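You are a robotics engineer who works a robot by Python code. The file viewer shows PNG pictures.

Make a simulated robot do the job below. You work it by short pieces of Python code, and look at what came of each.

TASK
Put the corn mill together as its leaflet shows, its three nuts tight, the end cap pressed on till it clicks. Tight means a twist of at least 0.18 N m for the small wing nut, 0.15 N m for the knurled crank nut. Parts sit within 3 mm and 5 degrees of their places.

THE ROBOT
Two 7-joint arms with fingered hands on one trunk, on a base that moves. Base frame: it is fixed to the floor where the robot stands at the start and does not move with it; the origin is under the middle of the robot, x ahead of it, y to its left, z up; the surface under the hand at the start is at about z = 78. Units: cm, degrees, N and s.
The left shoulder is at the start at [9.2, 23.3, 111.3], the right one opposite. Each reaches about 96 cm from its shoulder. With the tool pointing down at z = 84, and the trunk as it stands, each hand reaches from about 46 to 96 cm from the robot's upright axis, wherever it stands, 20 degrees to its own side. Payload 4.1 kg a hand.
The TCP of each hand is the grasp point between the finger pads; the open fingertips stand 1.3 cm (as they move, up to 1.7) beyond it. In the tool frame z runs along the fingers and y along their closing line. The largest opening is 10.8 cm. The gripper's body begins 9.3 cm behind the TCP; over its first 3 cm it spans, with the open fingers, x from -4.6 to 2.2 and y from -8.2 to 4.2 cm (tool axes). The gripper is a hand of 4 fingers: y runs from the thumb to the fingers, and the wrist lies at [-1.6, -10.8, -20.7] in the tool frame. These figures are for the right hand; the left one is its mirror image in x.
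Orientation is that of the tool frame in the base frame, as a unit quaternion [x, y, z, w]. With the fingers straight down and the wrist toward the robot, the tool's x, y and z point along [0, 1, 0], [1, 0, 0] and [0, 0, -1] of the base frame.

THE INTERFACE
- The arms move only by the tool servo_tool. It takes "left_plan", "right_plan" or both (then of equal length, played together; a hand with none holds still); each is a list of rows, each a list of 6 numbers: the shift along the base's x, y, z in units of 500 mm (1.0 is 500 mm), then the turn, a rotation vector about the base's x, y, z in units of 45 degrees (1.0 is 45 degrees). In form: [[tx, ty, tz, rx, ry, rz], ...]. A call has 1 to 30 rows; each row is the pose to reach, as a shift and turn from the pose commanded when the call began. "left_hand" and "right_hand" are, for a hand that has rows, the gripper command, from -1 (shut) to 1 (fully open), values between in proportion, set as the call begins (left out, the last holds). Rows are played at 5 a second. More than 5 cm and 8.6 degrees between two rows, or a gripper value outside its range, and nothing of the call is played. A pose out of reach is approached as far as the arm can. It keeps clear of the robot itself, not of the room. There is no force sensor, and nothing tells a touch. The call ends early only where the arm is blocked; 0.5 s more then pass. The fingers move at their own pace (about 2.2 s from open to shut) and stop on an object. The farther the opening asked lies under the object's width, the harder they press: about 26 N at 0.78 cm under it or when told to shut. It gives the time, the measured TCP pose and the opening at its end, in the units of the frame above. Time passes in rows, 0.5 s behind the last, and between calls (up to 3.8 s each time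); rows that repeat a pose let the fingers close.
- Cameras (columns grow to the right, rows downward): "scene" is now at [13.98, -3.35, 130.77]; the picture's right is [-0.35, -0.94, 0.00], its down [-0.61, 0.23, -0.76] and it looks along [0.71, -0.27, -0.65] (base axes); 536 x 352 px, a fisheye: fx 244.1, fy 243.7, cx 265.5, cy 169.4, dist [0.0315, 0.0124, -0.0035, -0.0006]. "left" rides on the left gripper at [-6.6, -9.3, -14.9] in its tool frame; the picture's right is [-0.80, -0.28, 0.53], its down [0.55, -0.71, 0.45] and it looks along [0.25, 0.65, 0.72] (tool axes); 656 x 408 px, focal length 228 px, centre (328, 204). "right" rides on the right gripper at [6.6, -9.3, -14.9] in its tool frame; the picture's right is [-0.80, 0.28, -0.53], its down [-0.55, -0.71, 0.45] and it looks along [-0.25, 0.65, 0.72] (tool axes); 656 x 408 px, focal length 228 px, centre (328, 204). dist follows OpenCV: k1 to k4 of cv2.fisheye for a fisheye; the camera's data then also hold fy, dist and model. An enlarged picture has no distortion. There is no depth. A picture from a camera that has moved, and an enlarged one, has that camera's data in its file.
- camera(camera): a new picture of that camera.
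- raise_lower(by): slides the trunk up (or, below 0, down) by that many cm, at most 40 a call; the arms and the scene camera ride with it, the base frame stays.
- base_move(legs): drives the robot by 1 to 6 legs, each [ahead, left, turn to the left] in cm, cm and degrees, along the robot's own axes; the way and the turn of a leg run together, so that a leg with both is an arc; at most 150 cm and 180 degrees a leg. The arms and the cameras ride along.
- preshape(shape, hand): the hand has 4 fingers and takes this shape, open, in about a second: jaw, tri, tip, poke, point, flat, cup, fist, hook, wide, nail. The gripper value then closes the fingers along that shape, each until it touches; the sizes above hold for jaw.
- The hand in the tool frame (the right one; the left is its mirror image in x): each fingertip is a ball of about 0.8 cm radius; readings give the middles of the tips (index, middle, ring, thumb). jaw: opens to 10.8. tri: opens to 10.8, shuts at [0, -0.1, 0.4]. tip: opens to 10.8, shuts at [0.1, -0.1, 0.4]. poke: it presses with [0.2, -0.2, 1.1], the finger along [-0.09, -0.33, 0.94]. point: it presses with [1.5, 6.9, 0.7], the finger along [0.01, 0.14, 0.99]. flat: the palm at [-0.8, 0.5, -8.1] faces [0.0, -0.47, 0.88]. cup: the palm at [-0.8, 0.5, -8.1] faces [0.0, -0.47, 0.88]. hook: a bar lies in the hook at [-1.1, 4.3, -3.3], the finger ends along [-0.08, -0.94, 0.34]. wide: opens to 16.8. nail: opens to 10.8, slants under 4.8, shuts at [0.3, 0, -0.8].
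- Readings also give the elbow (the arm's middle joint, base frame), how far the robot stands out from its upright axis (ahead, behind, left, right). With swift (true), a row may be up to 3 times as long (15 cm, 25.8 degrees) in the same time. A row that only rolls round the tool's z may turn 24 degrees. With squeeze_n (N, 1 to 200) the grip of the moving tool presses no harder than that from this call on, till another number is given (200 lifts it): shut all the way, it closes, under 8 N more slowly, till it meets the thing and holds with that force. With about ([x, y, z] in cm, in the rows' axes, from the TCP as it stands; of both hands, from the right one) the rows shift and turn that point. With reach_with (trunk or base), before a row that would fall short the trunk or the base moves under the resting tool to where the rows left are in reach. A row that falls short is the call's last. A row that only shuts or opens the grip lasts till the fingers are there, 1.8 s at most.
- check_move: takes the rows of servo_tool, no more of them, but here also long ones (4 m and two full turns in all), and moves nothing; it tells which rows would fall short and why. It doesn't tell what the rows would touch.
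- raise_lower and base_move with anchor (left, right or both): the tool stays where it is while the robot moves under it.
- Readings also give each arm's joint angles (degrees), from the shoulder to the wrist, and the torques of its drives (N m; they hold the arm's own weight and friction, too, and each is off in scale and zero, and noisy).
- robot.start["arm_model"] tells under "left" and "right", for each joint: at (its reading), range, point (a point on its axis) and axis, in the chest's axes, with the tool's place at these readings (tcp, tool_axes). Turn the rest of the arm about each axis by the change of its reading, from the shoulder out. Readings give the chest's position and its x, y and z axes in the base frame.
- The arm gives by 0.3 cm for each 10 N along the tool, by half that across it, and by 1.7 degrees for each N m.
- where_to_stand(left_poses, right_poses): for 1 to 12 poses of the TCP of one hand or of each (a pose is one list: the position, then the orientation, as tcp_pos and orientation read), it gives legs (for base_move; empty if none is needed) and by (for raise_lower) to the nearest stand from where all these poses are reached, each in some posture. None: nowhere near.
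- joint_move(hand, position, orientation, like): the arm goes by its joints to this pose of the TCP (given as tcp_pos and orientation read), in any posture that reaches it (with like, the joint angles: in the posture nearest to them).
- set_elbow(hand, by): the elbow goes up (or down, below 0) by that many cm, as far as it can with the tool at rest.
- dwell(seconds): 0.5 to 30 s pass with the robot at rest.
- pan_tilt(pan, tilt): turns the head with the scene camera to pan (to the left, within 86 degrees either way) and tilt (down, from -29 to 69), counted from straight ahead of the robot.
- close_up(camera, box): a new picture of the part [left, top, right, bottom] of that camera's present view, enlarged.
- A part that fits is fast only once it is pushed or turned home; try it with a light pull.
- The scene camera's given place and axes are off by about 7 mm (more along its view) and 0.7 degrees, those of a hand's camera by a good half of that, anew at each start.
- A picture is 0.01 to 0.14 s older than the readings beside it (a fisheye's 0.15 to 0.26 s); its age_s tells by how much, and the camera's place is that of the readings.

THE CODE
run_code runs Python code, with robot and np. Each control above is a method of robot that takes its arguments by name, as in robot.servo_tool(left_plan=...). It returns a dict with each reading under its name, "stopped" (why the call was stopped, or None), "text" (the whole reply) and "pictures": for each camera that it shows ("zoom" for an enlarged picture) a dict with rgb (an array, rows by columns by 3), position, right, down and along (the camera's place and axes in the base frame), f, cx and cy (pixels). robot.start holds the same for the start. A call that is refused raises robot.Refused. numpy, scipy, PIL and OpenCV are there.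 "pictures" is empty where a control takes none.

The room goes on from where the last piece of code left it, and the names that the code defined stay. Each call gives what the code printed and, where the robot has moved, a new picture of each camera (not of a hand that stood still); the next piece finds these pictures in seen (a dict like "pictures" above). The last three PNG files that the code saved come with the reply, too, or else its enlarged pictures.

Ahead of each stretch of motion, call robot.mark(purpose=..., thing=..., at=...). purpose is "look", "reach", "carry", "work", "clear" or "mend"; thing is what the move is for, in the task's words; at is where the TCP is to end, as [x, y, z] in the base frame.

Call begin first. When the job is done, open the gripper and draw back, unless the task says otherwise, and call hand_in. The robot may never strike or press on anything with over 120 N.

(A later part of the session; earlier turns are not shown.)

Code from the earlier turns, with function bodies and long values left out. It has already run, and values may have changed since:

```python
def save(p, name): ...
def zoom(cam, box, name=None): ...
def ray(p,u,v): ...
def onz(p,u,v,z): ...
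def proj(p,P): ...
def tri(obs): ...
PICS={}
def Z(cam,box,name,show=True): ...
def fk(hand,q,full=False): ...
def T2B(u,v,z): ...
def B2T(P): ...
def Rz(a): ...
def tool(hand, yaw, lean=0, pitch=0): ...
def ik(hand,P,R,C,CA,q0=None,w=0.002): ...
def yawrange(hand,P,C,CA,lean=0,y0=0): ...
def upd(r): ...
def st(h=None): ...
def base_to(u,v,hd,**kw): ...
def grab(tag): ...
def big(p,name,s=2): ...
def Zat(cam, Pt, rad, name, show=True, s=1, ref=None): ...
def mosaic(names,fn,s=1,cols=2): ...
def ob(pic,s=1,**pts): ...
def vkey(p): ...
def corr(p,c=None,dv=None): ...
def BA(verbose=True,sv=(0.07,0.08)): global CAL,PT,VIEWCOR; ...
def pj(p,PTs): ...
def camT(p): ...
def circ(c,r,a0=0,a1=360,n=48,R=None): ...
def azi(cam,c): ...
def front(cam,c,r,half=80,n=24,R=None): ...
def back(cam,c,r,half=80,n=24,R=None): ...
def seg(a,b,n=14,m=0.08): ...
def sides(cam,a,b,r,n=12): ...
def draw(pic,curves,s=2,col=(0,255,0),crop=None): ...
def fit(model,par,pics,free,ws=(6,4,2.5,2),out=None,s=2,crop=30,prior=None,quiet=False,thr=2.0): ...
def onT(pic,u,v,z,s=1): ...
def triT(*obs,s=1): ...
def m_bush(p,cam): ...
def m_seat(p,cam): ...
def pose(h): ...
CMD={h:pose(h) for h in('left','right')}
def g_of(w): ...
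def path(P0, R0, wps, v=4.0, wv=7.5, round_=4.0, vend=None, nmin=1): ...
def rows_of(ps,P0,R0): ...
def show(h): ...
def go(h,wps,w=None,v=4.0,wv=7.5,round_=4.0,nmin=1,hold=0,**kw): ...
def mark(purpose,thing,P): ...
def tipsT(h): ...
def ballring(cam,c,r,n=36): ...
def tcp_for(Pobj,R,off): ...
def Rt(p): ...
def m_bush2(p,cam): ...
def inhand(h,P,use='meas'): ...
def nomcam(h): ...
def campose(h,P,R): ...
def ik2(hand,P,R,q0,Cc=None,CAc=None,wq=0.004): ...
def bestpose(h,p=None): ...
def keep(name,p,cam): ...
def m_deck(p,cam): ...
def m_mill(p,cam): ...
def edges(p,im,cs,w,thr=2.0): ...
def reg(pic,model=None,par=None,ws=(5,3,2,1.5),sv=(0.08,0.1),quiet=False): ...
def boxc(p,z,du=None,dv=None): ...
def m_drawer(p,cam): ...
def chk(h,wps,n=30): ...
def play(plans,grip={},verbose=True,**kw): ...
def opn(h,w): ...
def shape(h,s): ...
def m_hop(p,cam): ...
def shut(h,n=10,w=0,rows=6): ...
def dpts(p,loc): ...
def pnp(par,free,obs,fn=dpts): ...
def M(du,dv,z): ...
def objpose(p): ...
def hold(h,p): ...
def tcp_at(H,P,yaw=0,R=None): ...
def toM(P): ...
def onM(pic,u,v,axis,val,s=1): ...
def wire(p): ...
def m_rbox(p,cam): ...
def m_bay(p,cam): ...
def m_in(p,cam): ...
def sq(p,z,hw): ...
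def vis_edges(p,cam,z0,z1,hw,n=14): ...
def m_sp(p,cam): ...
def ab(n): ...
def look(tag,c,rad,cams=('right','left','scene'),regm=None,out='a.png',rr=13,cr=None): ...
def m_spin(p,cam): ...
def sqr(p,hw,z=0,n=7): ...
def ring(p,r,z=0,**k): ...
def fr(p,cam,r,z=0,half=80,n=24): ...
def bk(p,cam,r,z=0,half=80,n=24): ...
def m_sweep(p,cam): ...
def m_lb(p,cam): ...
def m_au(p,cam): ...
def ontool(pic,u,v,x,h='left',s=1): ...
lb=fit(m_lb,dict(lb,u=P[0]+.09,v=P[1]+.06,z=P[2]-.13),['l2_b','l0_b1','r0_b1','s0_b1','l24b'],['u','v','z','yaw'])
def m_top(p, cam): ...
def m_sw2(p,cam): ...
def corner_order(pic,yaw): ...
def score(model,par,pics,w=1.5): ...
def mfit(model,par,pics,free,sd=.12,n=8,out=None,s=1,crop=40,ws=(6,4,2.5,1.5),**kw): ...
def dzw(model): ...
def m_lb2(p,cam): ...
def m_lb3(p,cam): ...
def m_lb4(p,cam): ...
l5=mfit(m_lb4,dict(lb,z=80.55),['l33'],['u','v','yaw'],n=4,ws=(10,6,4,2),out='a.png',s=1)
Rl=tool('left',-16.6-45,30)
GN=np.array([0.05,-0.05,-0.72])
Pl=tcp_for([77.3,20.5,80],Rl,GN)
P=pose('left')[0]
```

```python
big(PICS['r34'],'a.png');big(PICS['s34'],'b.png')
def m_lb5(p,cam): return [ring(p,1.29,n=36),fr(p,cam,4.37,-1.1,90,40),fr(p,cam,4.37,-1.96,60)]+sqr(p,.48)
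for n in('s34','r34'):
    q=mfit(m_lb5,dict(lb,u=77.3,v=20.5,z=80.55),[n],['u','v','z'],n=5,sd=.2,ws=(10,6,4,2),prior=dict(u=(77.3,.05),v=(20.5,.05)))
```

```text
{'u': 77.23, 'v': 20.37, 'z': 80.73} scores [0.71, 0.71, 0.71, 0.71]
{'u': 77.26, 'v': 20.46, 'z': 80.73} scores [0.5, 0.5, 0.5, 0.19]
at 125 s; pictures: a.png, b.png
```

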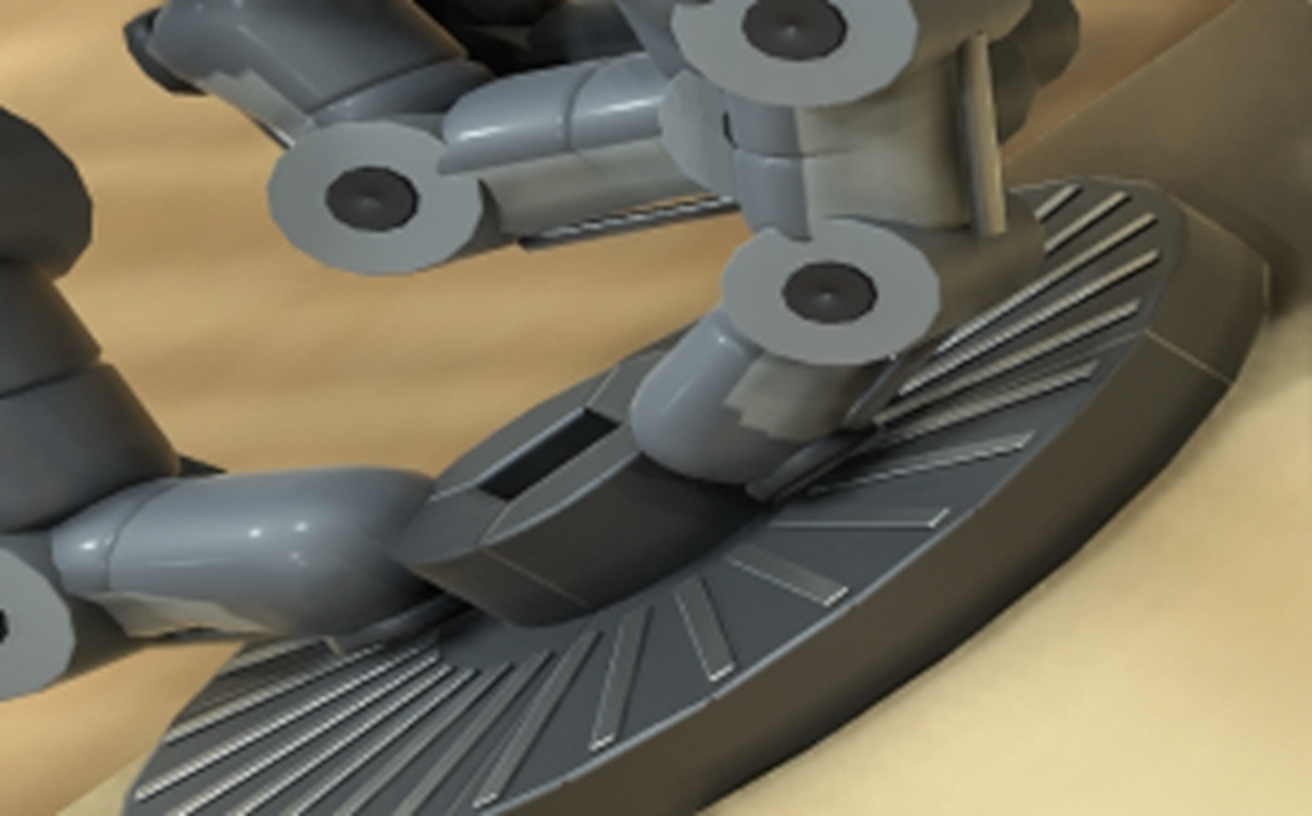

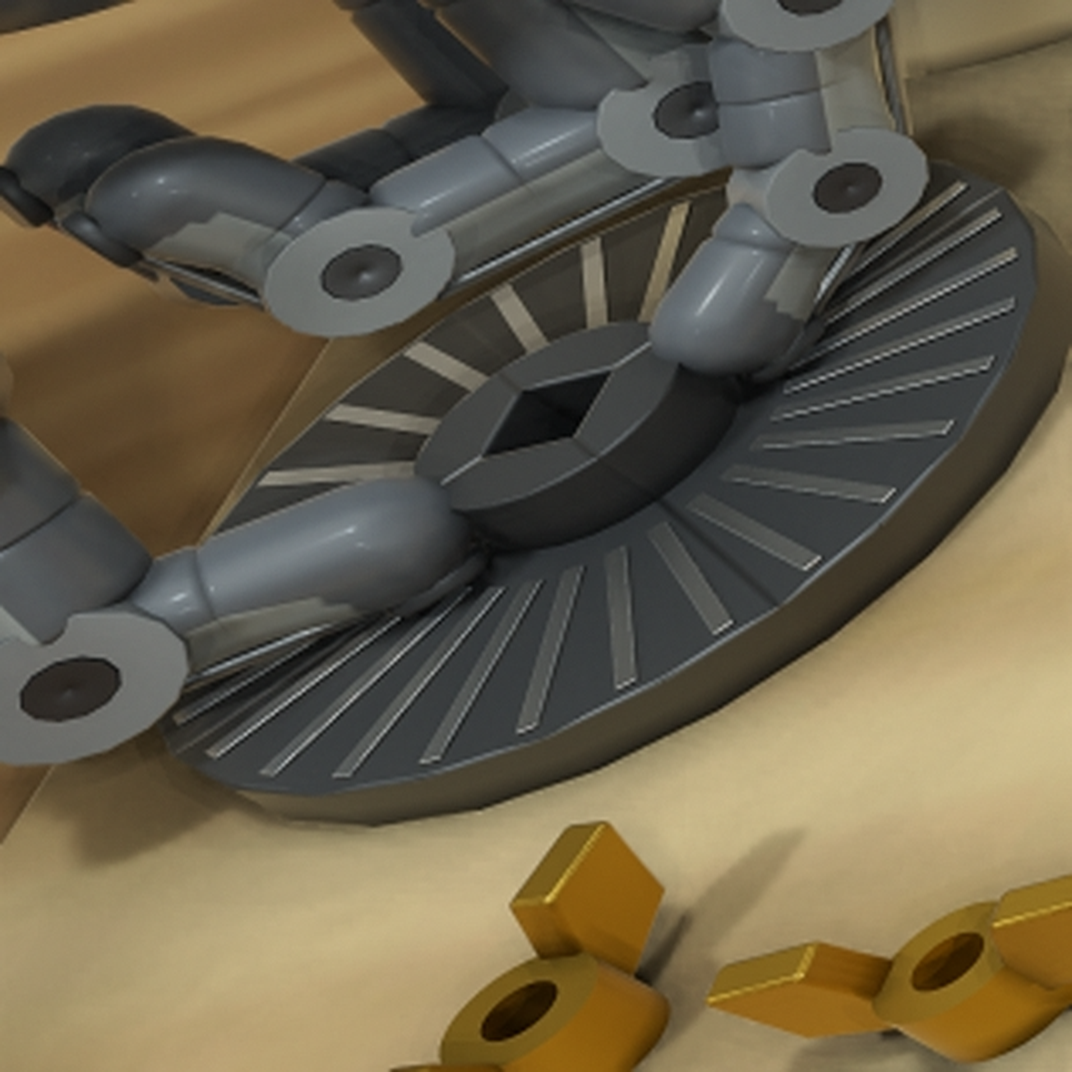

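```python
mark('mend','lower burr',Pl)
play({'left':[CMD['left']]},{'left':3.6},squeeze_n=200)
Pl2=Pl+[-.03,-.05,-.2]
go('left',[(Pl2,Rl)],v=.8)
shut('left',200,rows=9)
Zat('right',Pl2+[0,0,1],4,'r36',False);Zat('scene',Pl2+[0,0,1],4,'s36',False)
play({'left':[(Pl2+[0,0,z],Rl) for z in(.15,.3,.5,.7,.9,.9)]})
Zat('right',Pl2+[0,0,1],5,'r37',False);Zat('scene',Pl2+[0,0,1],5,'s37',False);mosaic(['r36','r37','s36','s37'],'a.png')
```

```text
left t 125.5 T [76.96 20.2  81.15] err [-0.01 -0.06 -0.07] [ 0.07 -0.13  0.22] w 3.5 tips [[-0.06, 2.66, -0.75], [0.98, -0.37, -5.1], [2.73, -0.82, -6.03], [0.19, -2.59, -0.89]] q [43.4, 72.3, -40.3, 74.0, 126.2, -76.5, -35.0]
left t 126.6 T [77.05 20.25 79.87] err [0.11 0.03 0.35] [-0.11 -0.09  0.14] w 3.63 tips [[-0.07, 2.58, -0.77], [0.98, -0.37, -5.1], [2.73, -0.82, -6.03], [0.11, -2.74, -0.96]] q [42.7, 71.2, -40.3, 73.0, 125.6, -76.2, -36.0]
left t 128.9 T [76.82 20.12 79.74] err [-0.12 -0.09  0.22] [ 0.14 -0.09  0.08] w 2.1 tips [[-0.15, 1.45, -0.81], [0.91, -0.24, -6.3], [2.7, -0.47, -7.07], [-0.11, -1.91, -0.94]] q [42.7, 71.1, -40.4, 73.1, 125.4, -76.2, -36.0]
left t 130.6 T [76.98 20.16 80.34] err [ 0.04 -0.06 -0.08] [0.1  0.01 0.08] w 0.0 tips [[-0.29, 0.64, -0.73], [0.92, -0.4, -5.08], [2.66, -0.79, -5.98], [-0.23, -0.67, -0.81]] q [42.8, 71.7, -40.0, 73.7, 125.7, -76.3, -35.4]
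at 131 s; pictures: scene, left, a.png
```

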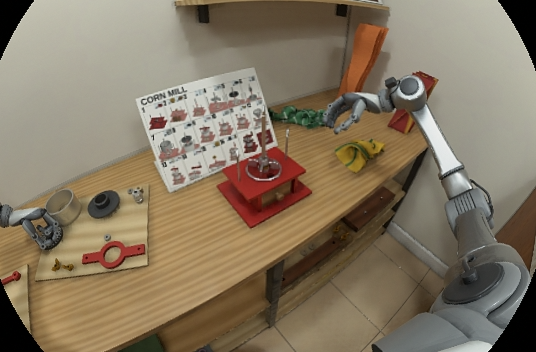

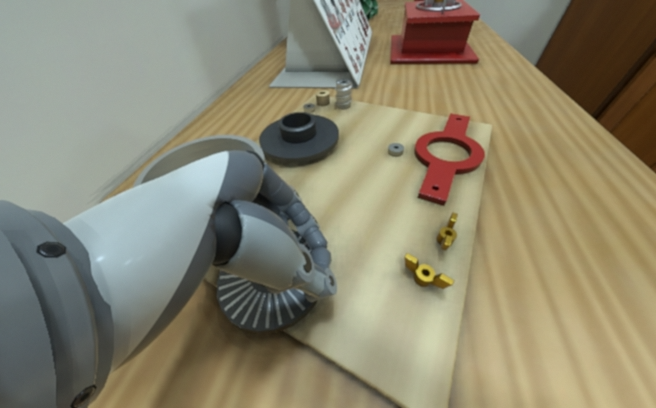

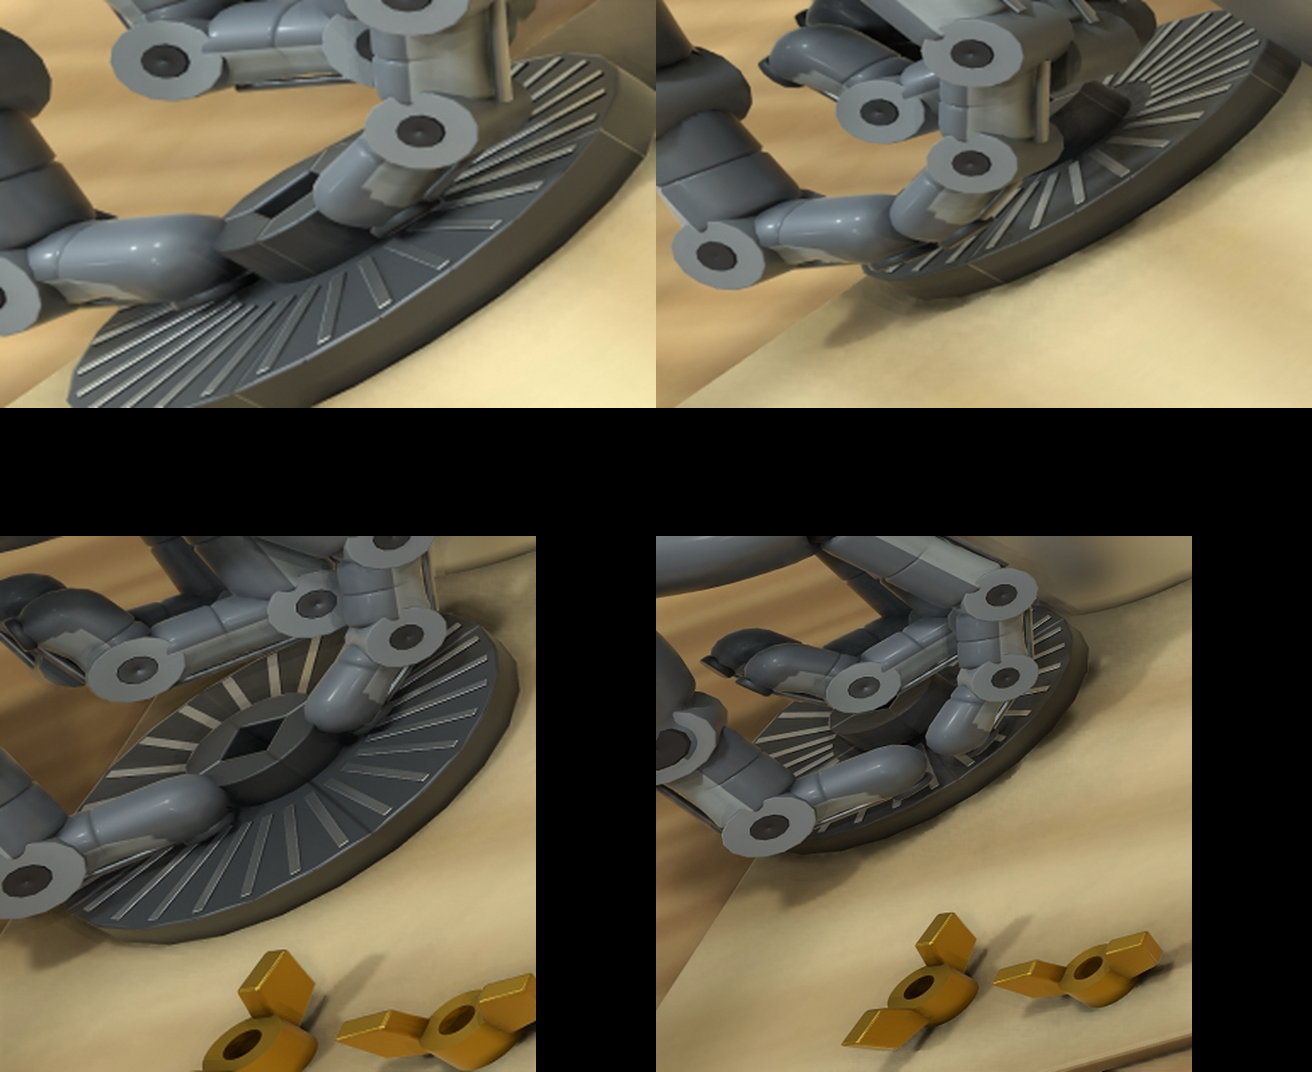

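```python
Zat('scene',[78,23,79],11,'s38',False);Z('left',[190,230,460,408],'l38',False);Zat('right',[78,23,79],11,'r38',False);big(PICS['s38'],'a.png');big(PICS['l38'],'b.png');big(PICS['r38'],'c.png')
```

```text
at 131 s; pictures: a.png, b.png, c.png
```

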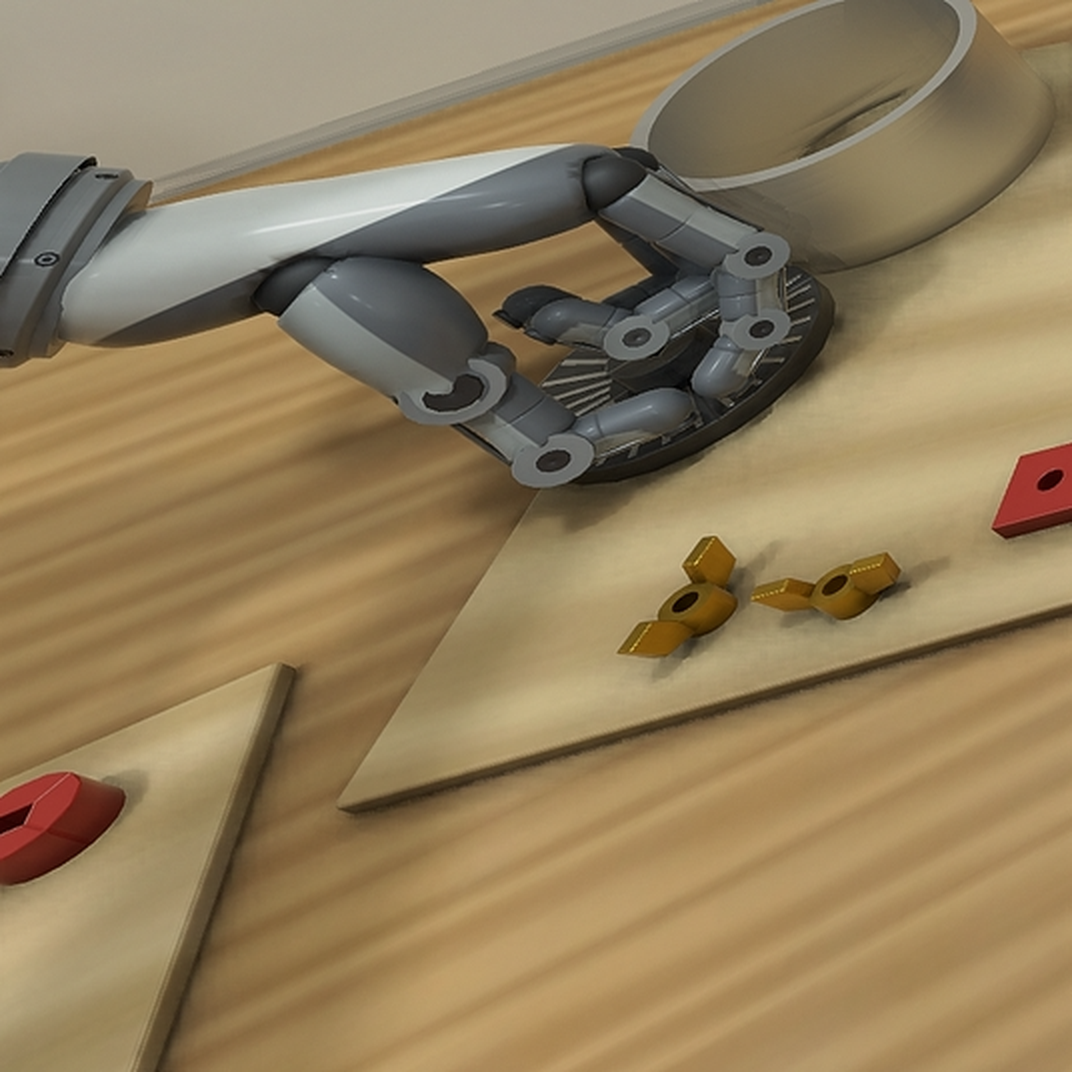

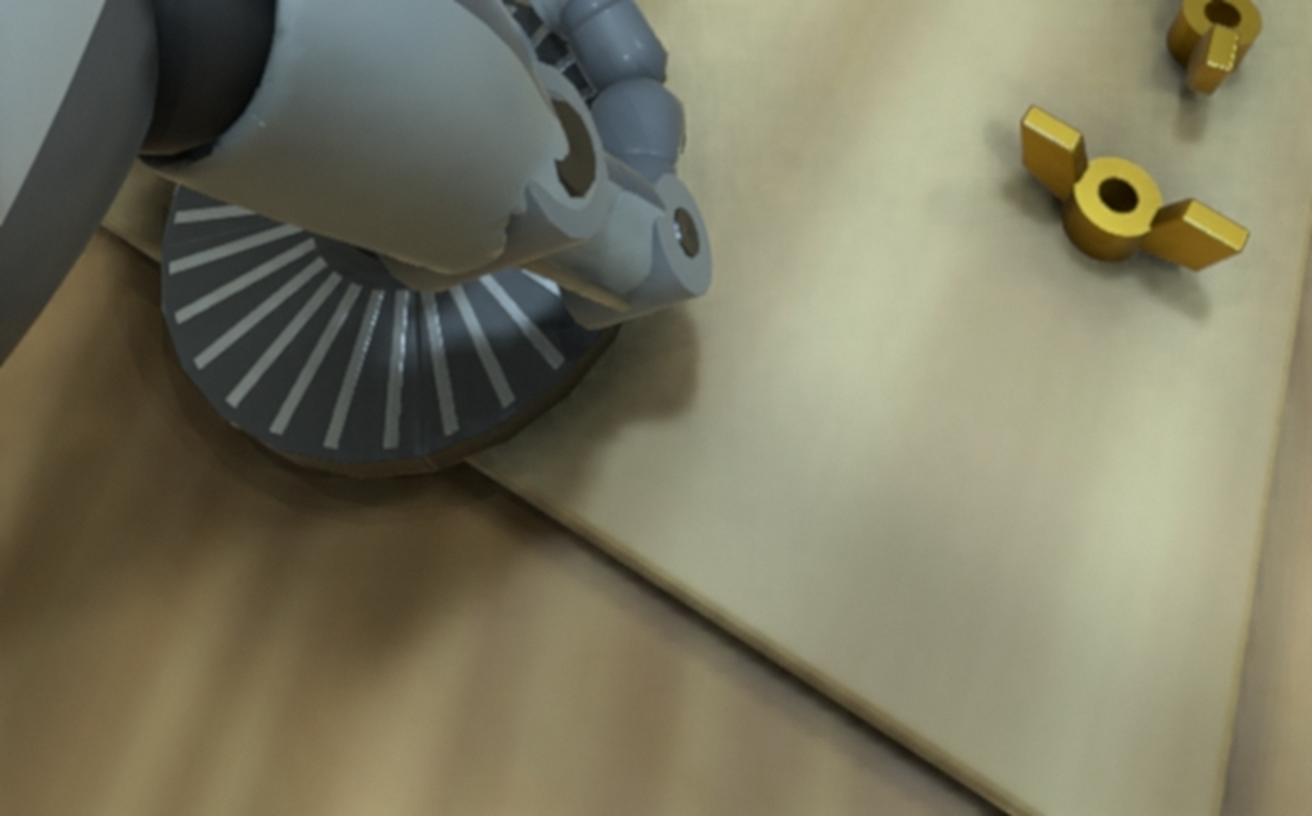

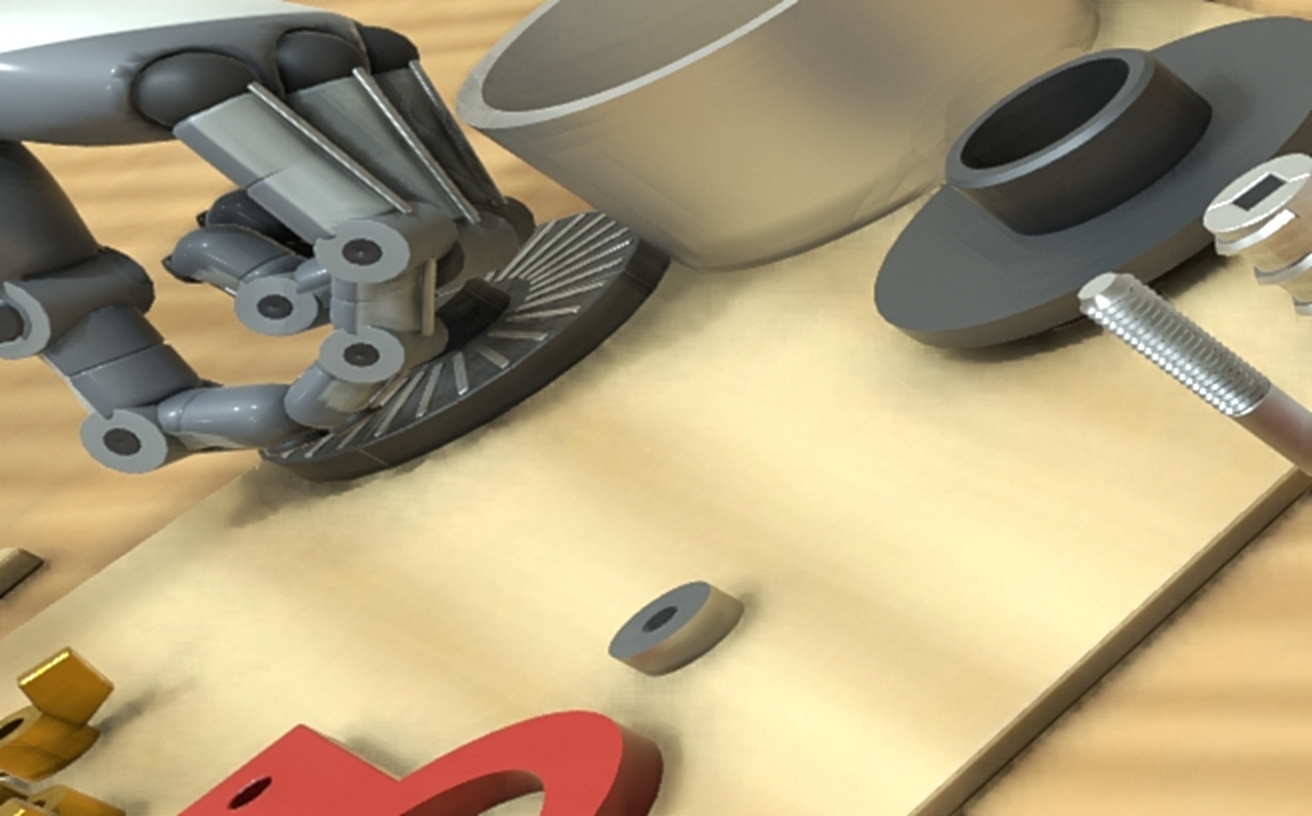

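```python
pts=[onT('l38',*q,79.5,2) for q in [(165,240),(185,360),(280,450),(420,457),(520,410),(605,330)]];pts=np.array(pts)[:,:2]
A=np.c_[2*pts,np.ones(len(pts))];x=np.linalg.lstsq(A,(pts**2).sum(1),rcond=None)[0];print('burr',x[:2],np.sqrt(x[2]+x[0]**2+x[1]**2))
print('edge',onT('l38',105,228,78.6,2),onT('l38',480,462,78.6,2),onT('l38',1030,812,78.6,2),'front edge',onT('l38',1222,812,78.6,2),onT('l38',1310,220,78.6,2))
print('corner',triT(('s0_b1',9,328),('r0_b1',141/2,131/2),('s1_b1',110/2,836/2)),triT(('s0_b1',10,340),('r0_b1',139/2,152/2),('s1_b1',125/2,848/2)))
def m_ch(p,cam): return [ring(p,p['R'],n=72),ring(p,p['r'],n=72),fr(p,cam,p['R'],-p['H'],70)]
c=triT(('l2_e',305,158),('r0_b2',300,95))[0];print(c)
ch=mfit(m_ch,dict(u=c[0],v=c[1],z=c[2],R=5.35,r=4.9,H=5.8),['l2_e','r0_b2','s0_b2','l18b'],['u','v','z','R','r','H'],n=4,sd=.2,ws=(14,10,6,4,2),out='a.png')
def m_ub(p,cam): return [ring(p,p['r'],n=48),ring(p,p['R'],-p['ch'],n=48),ring(p,p['R2'],-p['h'],n=72),fr(p,cam,p['R2'],-p['H'],60),fr(p,cam,p['R'],-p['h'],60)]
c=triT(('l18b',690/2,500/2),('r0_b2',372,286),('s0_b3',154,360))[0];print(c)
ub=mfit(m_ub,dict(u=c[0],v=c[1],z=c[2],R=2.35,r=1.95,R2=5.35,ch=.15,h=2.0,H=2.7),['l18b','r0_b2','s0_b3','l2_d'],['u','v','z','R','r','R2','h','H','ch'],n=4,ws=(10,6,4,2),out='b.png')
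```

```text
burr [80.75 22.16] 4.349557701350281
edge [86.66 23.5  78.6 ] [78.37 25.91 78.6 ] [69.99 28.42 78.6 ] front edge [67.61 27.92 78.6 ] [65.1  19.46 78.6 ]
corner (array([68.01, 29.  , 78.46]), [0.1, 0.02, 0.09]) (array([68.  , 29.12, 77.79]), [0.06, 0.04, 0.02])
[87.41 15.61 84.99]
{'u': 88.56, 'v': 16.14, 'z': 84.46, 'R': 5.01, 'r': 5.01, 'H': 6.6} scores [0.78, 0.78, 0.78, 0.44]
[84.24  2.31 81.97]
{'u': 84.37, 'v': 2.23, 'z': 81.99, 'R': 2.43, 'r': 1.99, 'R2': 5.6, 'h': 2.03, 'H': 2.71, 'ch': 0.29} scores [0.7, 0.7, 0.7, 0.7]
at 131 s; pictures: a.png, b.png
```

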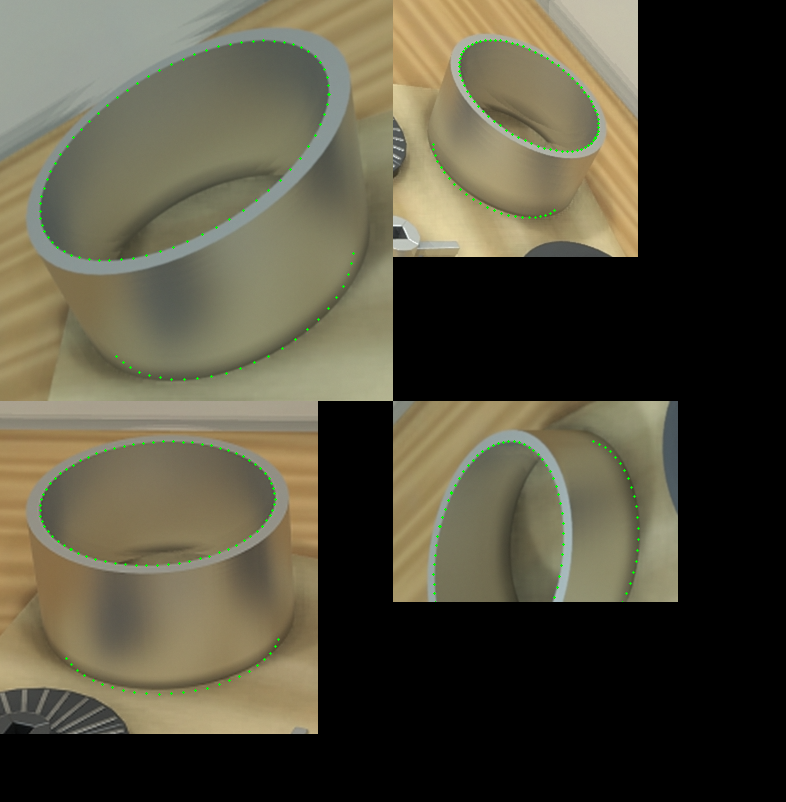

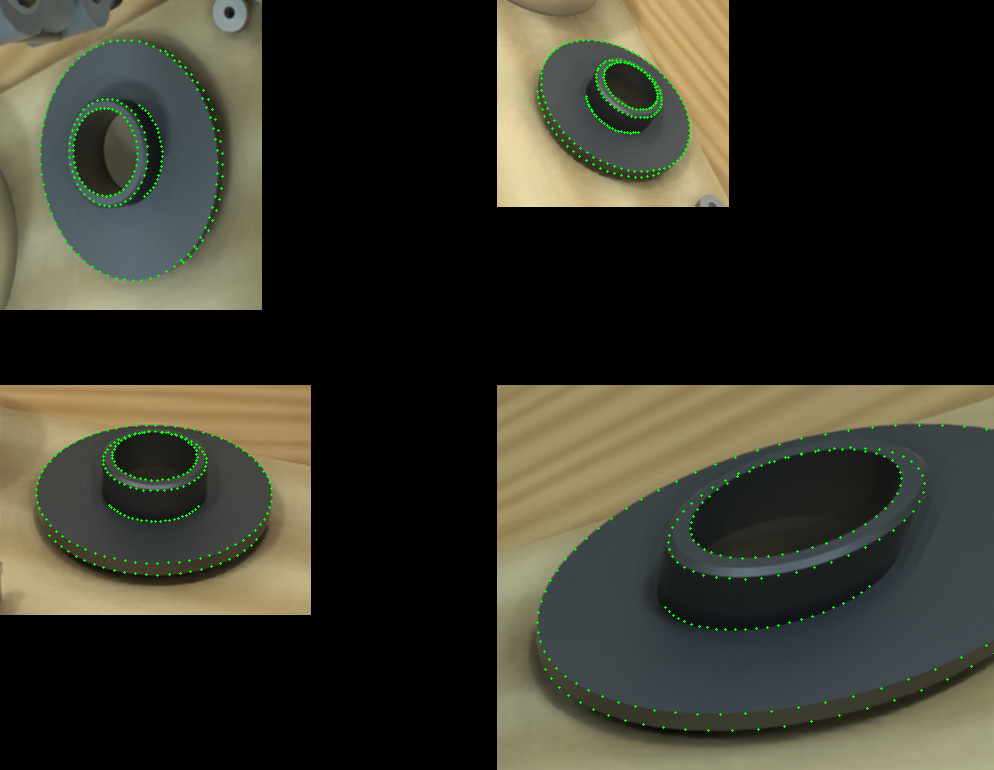

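```python
ch=mfit(m_ch,dict(ch,R=5.55,r=5.0,H=5.9),['l2_e','r0_b2','s0_b2','l18b'],['u','v','z','R','r','H'],n=2,sd=.05,ws=(4,2))
B0=np.array([80.75,22.16,0]);nE=np.array([.284,.959,0]);E0=np.array([78.37,25.91,0])
yp=20;dP=np.array([np.cos(np.radians(yp+90)),np.sin(np.radians(yp+90)),0])
trav=(0.8-(B0-E0)@nE)/(dP@nE);Tb=B0+trav*dP;print(trav,Tb)
Rp=tool('left',yp,24);GC=np.array([-.24,0,-.77])
def at_z(P,z): P=np.array(P,float);P[2]=z;return P
A=at_z(tcp_for(B0-2.45*dP,Rp,GC),79.92);Bp=at_z(tcp_for(Tb-1.96*dP,Rp,GC),79.95)
P0=CMD['left'][0]
w=[(at_z(P0,81.9),None),(at_z(P0+[.8,-.4,0],82.2),tool('left',-5,26)),(at_z(A,81.8),Rp),(A,Rp)]
chk('left',w+[(Bp,Rp)])
mark('mend','lower burr',Bp)
go('left',w,v=2,round_=1,squeeze_n=10)
Zat('left',at_z(B0,80),5.5,'l39',False);Zat('scene',at_z(B0,80),7,'s39',False);Zat('right',at_z(B0,80),7,'r39',False);mosaic(['l39','r39','s39'],'a.png')
```

```text
{'u': 88.58, 'v': 16.14, 'z': 84.45, 'R': 5.6, 'r': 5.01, 'H': 5.92} scores [0.85, 0.85]
4.627094818840383 [79.17 26.51  0.  ]
8 rows: every row is in reach
left t 134.1 T [81.55 19.8  79.88] err [-0.07  0.04 -0.04] [ 0.19 -0.01  0.36] w 0.0 tips [[-0.21, 0.47, -0.7], [0.9, -0.31, -6.27], [2.69, -0.39, -6.97], [-0.27, -0.56, -0.93]] q [28.0, 82.6, -48.4, 113.0, 35.2, -46.3, 103.0]
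at 134 s; pictures: scene, left, a.png
```

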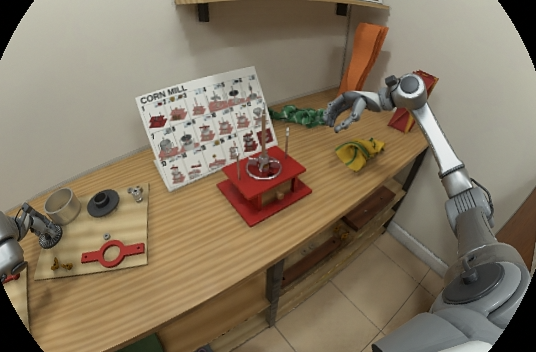

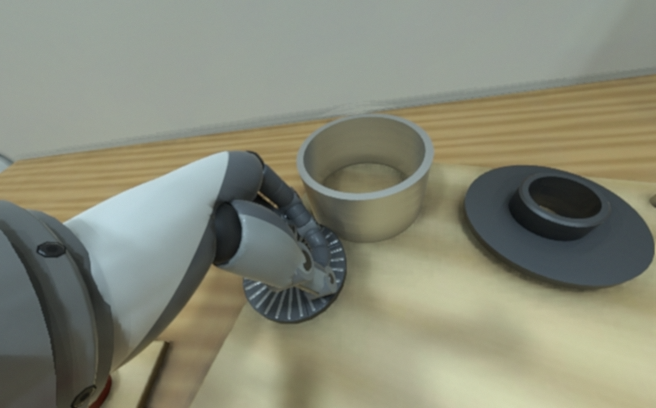

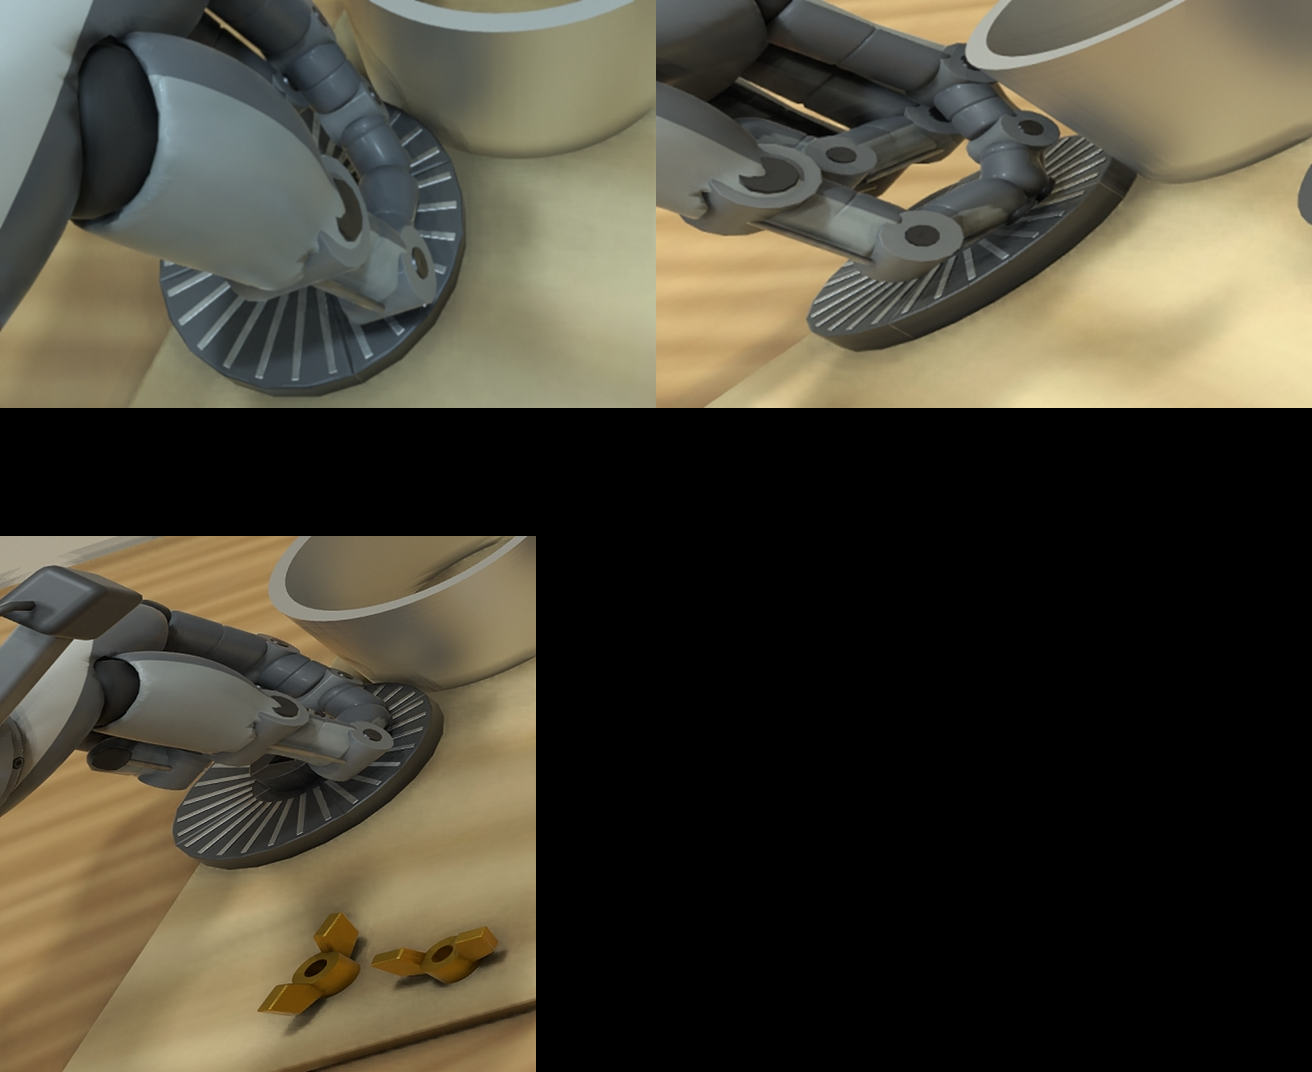

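```python
import inspect
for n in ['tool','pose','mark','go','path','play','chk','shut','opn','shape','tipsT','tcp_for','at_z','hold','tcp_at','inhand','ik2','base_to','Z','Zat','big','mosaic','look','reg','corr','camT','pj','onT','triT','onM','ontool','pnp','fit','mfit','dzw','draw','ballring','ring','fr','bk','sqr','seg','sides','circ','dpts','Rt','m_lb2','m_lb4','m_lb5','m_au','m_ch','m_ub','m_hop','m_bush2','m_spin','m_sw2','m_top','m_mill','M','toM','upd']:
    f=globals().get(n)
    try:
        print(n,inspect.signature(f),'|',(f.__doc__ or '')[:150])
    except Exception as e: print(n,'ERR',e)
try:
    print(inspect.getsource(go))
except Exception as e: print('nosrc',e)
print(CMD['left'][0],A,Bp,Tb,B0)
print(pose('left'))
```

```text
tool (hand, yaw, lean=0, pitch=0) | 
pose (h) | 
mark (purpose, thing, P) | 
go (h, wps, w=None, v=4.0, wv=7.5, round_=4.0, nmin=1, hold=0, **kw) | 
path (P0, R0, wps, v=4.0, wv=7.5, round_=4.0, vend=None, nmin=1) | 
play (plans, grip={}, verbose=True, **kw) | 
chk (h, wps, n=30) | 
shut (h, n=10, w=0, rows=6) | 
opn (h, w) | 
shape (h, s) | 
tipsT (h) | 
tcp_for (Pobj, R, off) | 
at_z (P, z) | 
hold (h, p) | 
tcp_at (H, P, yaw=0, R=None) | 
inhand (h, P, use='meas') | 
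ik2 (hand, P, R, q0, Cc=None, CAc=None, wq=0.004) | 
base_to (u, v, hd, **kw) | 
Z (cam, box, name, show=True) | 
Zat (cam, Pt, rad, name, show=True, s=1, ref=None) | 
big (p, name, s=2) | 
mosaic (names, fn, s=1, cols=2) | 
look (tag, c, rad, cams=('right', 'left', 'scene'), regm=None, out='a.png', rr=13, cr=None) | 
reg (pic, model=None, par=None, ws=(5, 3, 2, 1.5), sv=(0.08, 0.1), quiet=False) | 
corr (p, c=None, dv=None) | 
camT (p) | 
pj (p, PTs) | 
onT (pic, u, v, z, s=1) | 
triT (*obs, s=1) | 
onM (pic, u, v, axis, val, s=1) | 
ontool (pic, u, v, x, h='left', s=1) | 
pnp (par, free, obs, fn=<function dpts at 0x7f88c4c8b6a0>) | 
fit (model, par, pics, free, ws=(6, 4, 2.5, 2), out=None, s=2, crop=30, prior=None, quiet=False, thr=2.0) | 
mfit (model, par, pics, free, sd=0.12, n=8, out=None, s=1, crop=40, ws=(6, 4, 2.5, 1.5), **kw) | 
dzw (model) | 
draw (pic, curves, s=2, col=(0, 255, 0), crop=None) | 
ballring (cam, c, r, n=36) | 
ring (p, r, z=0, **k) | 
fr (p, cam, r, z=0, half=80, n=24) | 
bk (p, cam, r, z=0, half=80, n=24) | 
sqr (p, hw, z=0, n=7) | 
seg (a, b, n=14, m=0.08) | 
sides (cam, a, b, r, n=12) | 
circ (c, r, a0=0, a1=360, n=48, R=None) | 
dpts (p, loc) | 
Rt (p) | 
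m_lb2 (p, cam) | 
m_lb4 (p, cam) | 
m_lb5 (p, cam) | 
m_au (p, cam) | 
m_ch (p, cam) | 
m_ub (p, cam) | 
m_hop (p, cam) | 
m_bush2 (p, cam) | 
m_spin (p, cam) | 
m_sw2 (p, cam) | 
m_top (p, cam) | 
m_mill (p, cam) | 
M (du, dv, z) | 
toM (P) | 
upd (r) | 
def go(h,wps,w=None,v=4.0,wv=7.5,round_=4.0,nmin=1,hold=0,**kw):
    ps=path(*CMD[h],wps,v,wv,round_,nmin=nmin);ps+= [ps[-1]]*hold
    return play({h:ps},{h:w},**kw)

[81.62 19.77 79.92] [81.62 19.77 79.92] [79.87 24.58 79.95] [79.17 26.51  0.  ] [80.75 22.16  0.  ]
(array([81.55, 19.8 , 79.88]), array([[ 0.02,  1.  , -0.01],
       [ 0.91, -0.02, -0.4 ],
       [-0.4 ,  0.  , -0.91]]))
at 134 s; pictures: none, as the robot has not moved
```

```python
mosaic(['l39','s39','r39'],'a.png')
```

```text
at 134 s; pictures: a.png
```

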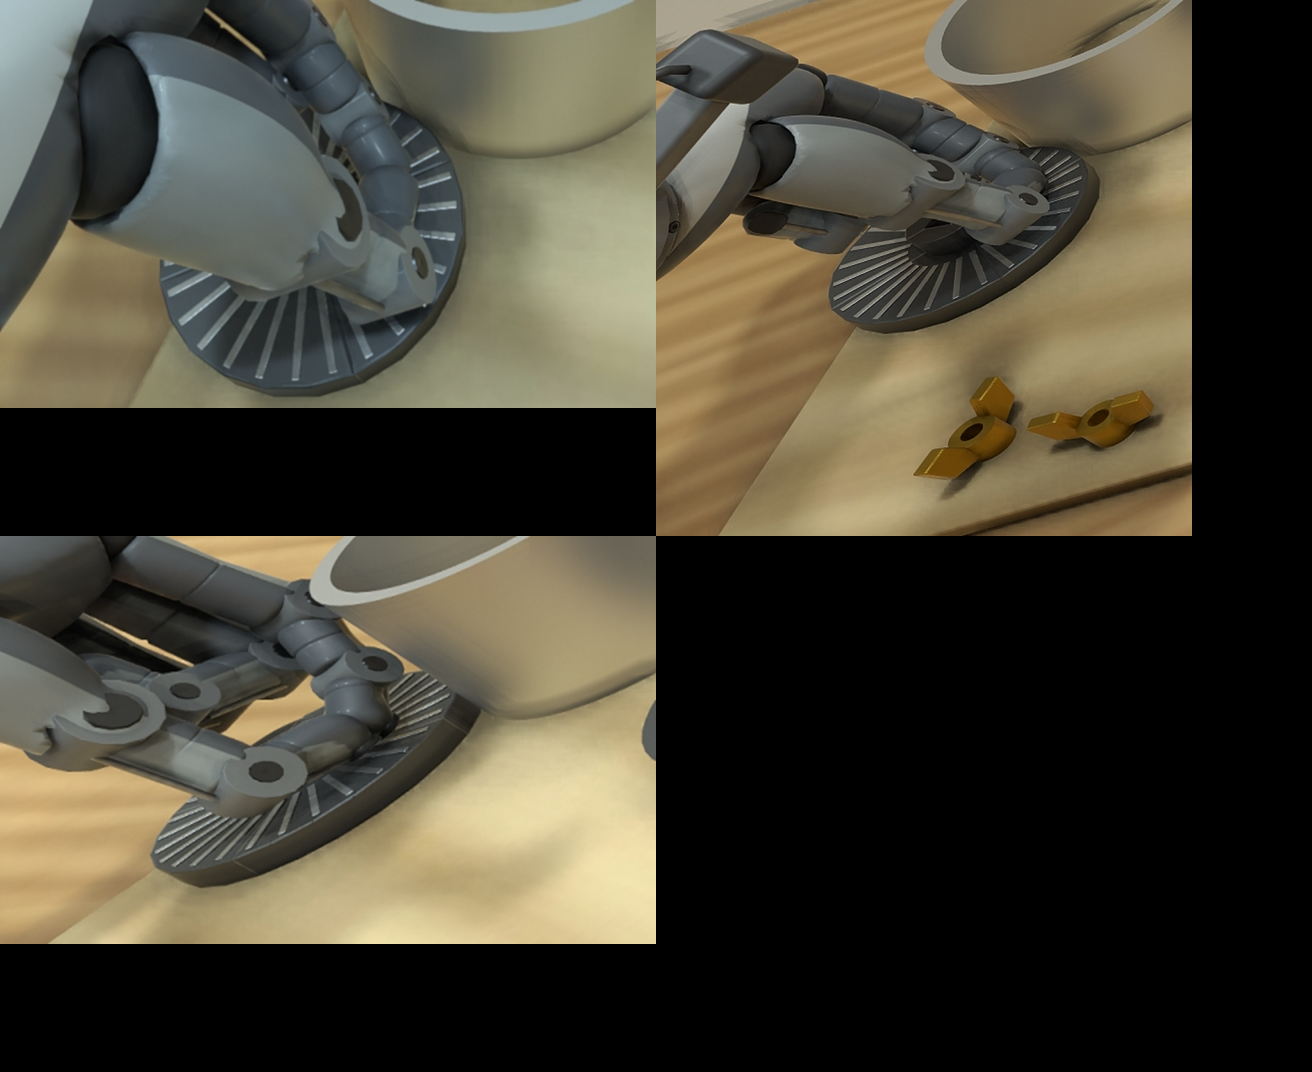

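```python
mark('mend','lower burr',Bp)
go('left',[(Bp,Rp)],v=1.0)
for c in('left','scene','right'): Zat(c,[79.2,26.3,79.5],8,c[0]+'40',False)
mosaic(['l40','s40','r40'],'a.png')
```

```text
left t 136.0 T [79.83 24.64 79.88] err [-0.04  0.07 -0.07] [0.12 0.12 0.24] w 0.0 tips [[-0.28, 0.54, -0.69], [0.9, -0.28, -6.08], [2.67, -0.4, -6.86], [-0.24, -0.74, -0.89]] q [22.5, 89.0, -47.9, 112.8, 35.2, -38.1, 104.1]
at 136 s; pictures: scene, left, a.png
```

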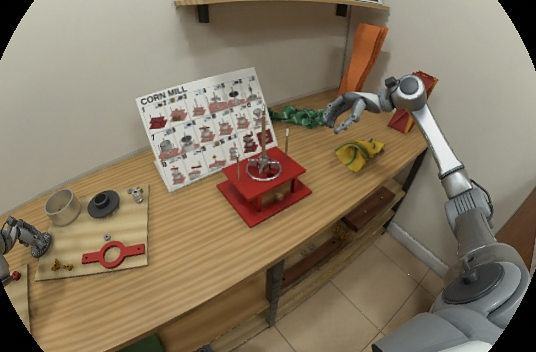

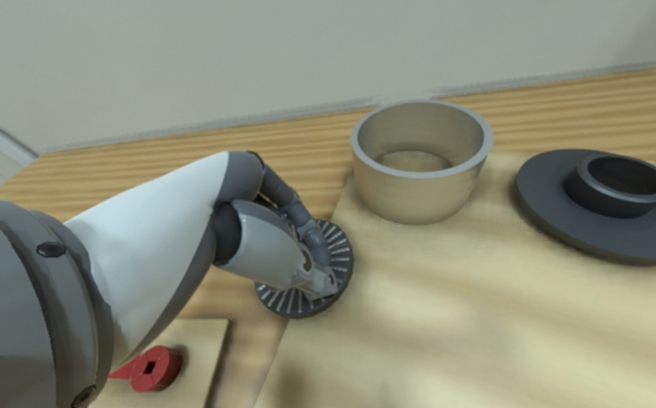

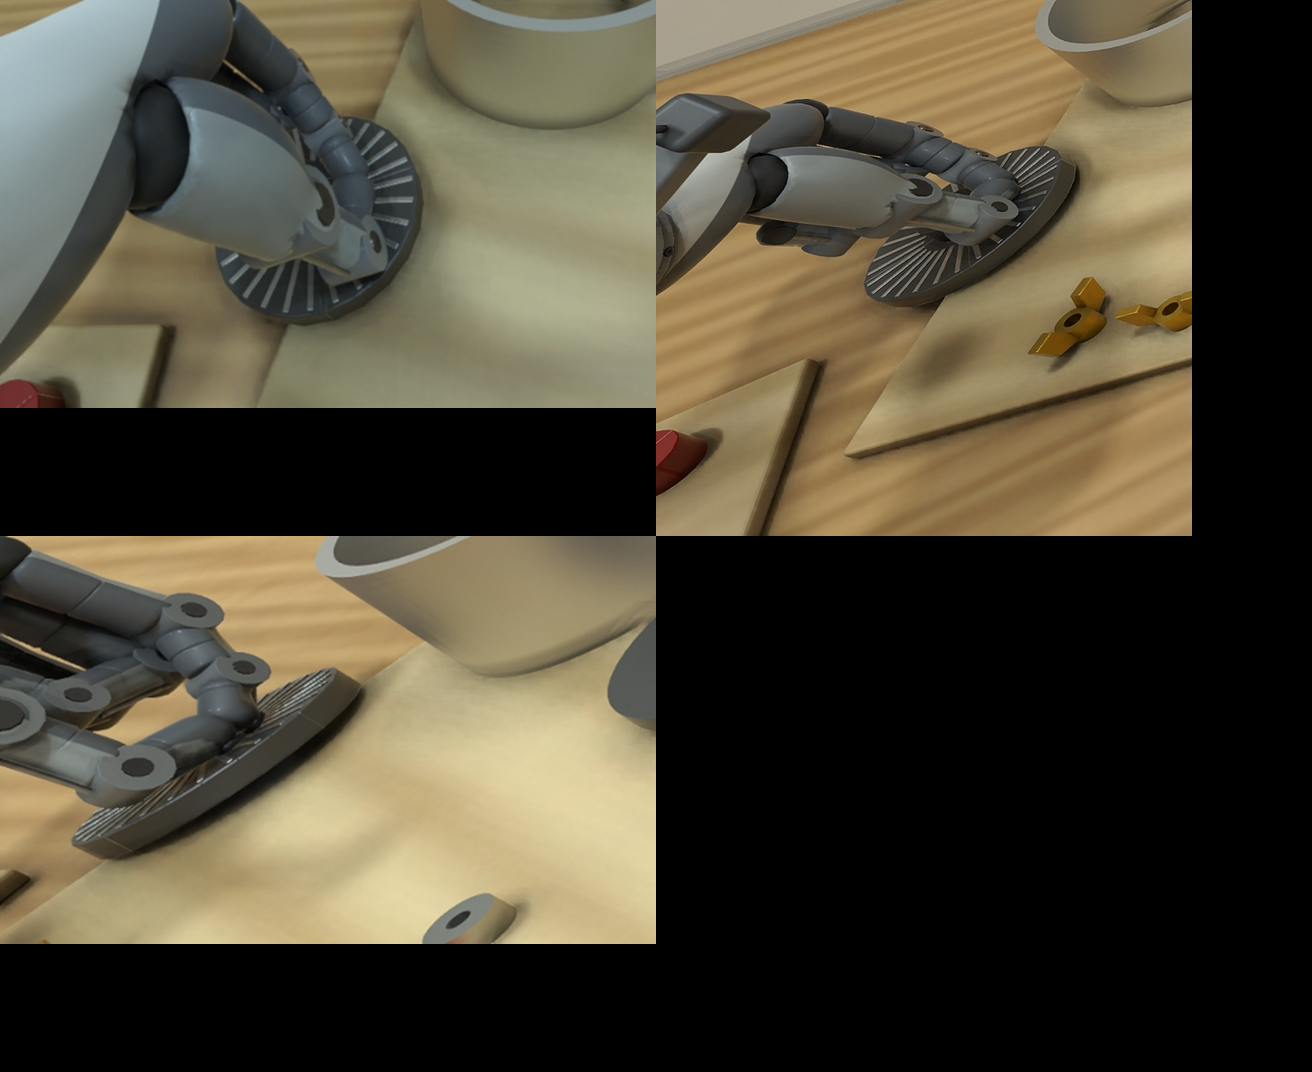

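```python
Rg=tool('left',-16.6,36)
P1=CMD['left'][0]+[0,-0.15,2.5];Pp=np.array([79.2,27.0,84.5])
mark('reach','lower burr',Pp)
go('left',[(P1,Rp),(Pp,Rg)],v=3,round_=1.5)
shape('left','tip')
for c in('left','scene','right'): Zat(c,[79.2,26.3,80],8,c[0]+'41',False)
mosaic(['l41','s41','r41'],'a.png')
```

```text
left t 138.1 T [79.25 26.89 84.43] err [ 0.05 -0.11 -0.07] [-0.06  0.02  0.26] w 0.0 tips [[-0.28, 0.54, -0.69], [0.87, -0.31, -6.18], [2.66, -0.5, -6.94], [-0.29, -0.56, -0.86]] q [29.6, 90.4, -39.6, 89.5, 131.5, -40.2, -3.4]
left t 139.0 T [79.21 26.89 84.44] err [ 0.01 -0.11 -0.06] [-0.05 -0.07 -0.36] w 10.27 tips [[0.0, 5.63, 0.55], [0.9, -0.43, -5.15], [2.75, -0.88, -5.98], [0.71, -5.76, 0.24]] q [29.6, 90.2, -39.3, 89.1, 131.7, -40.9, -4.0]
at 139 s; pictures: scene, left, a.png
```

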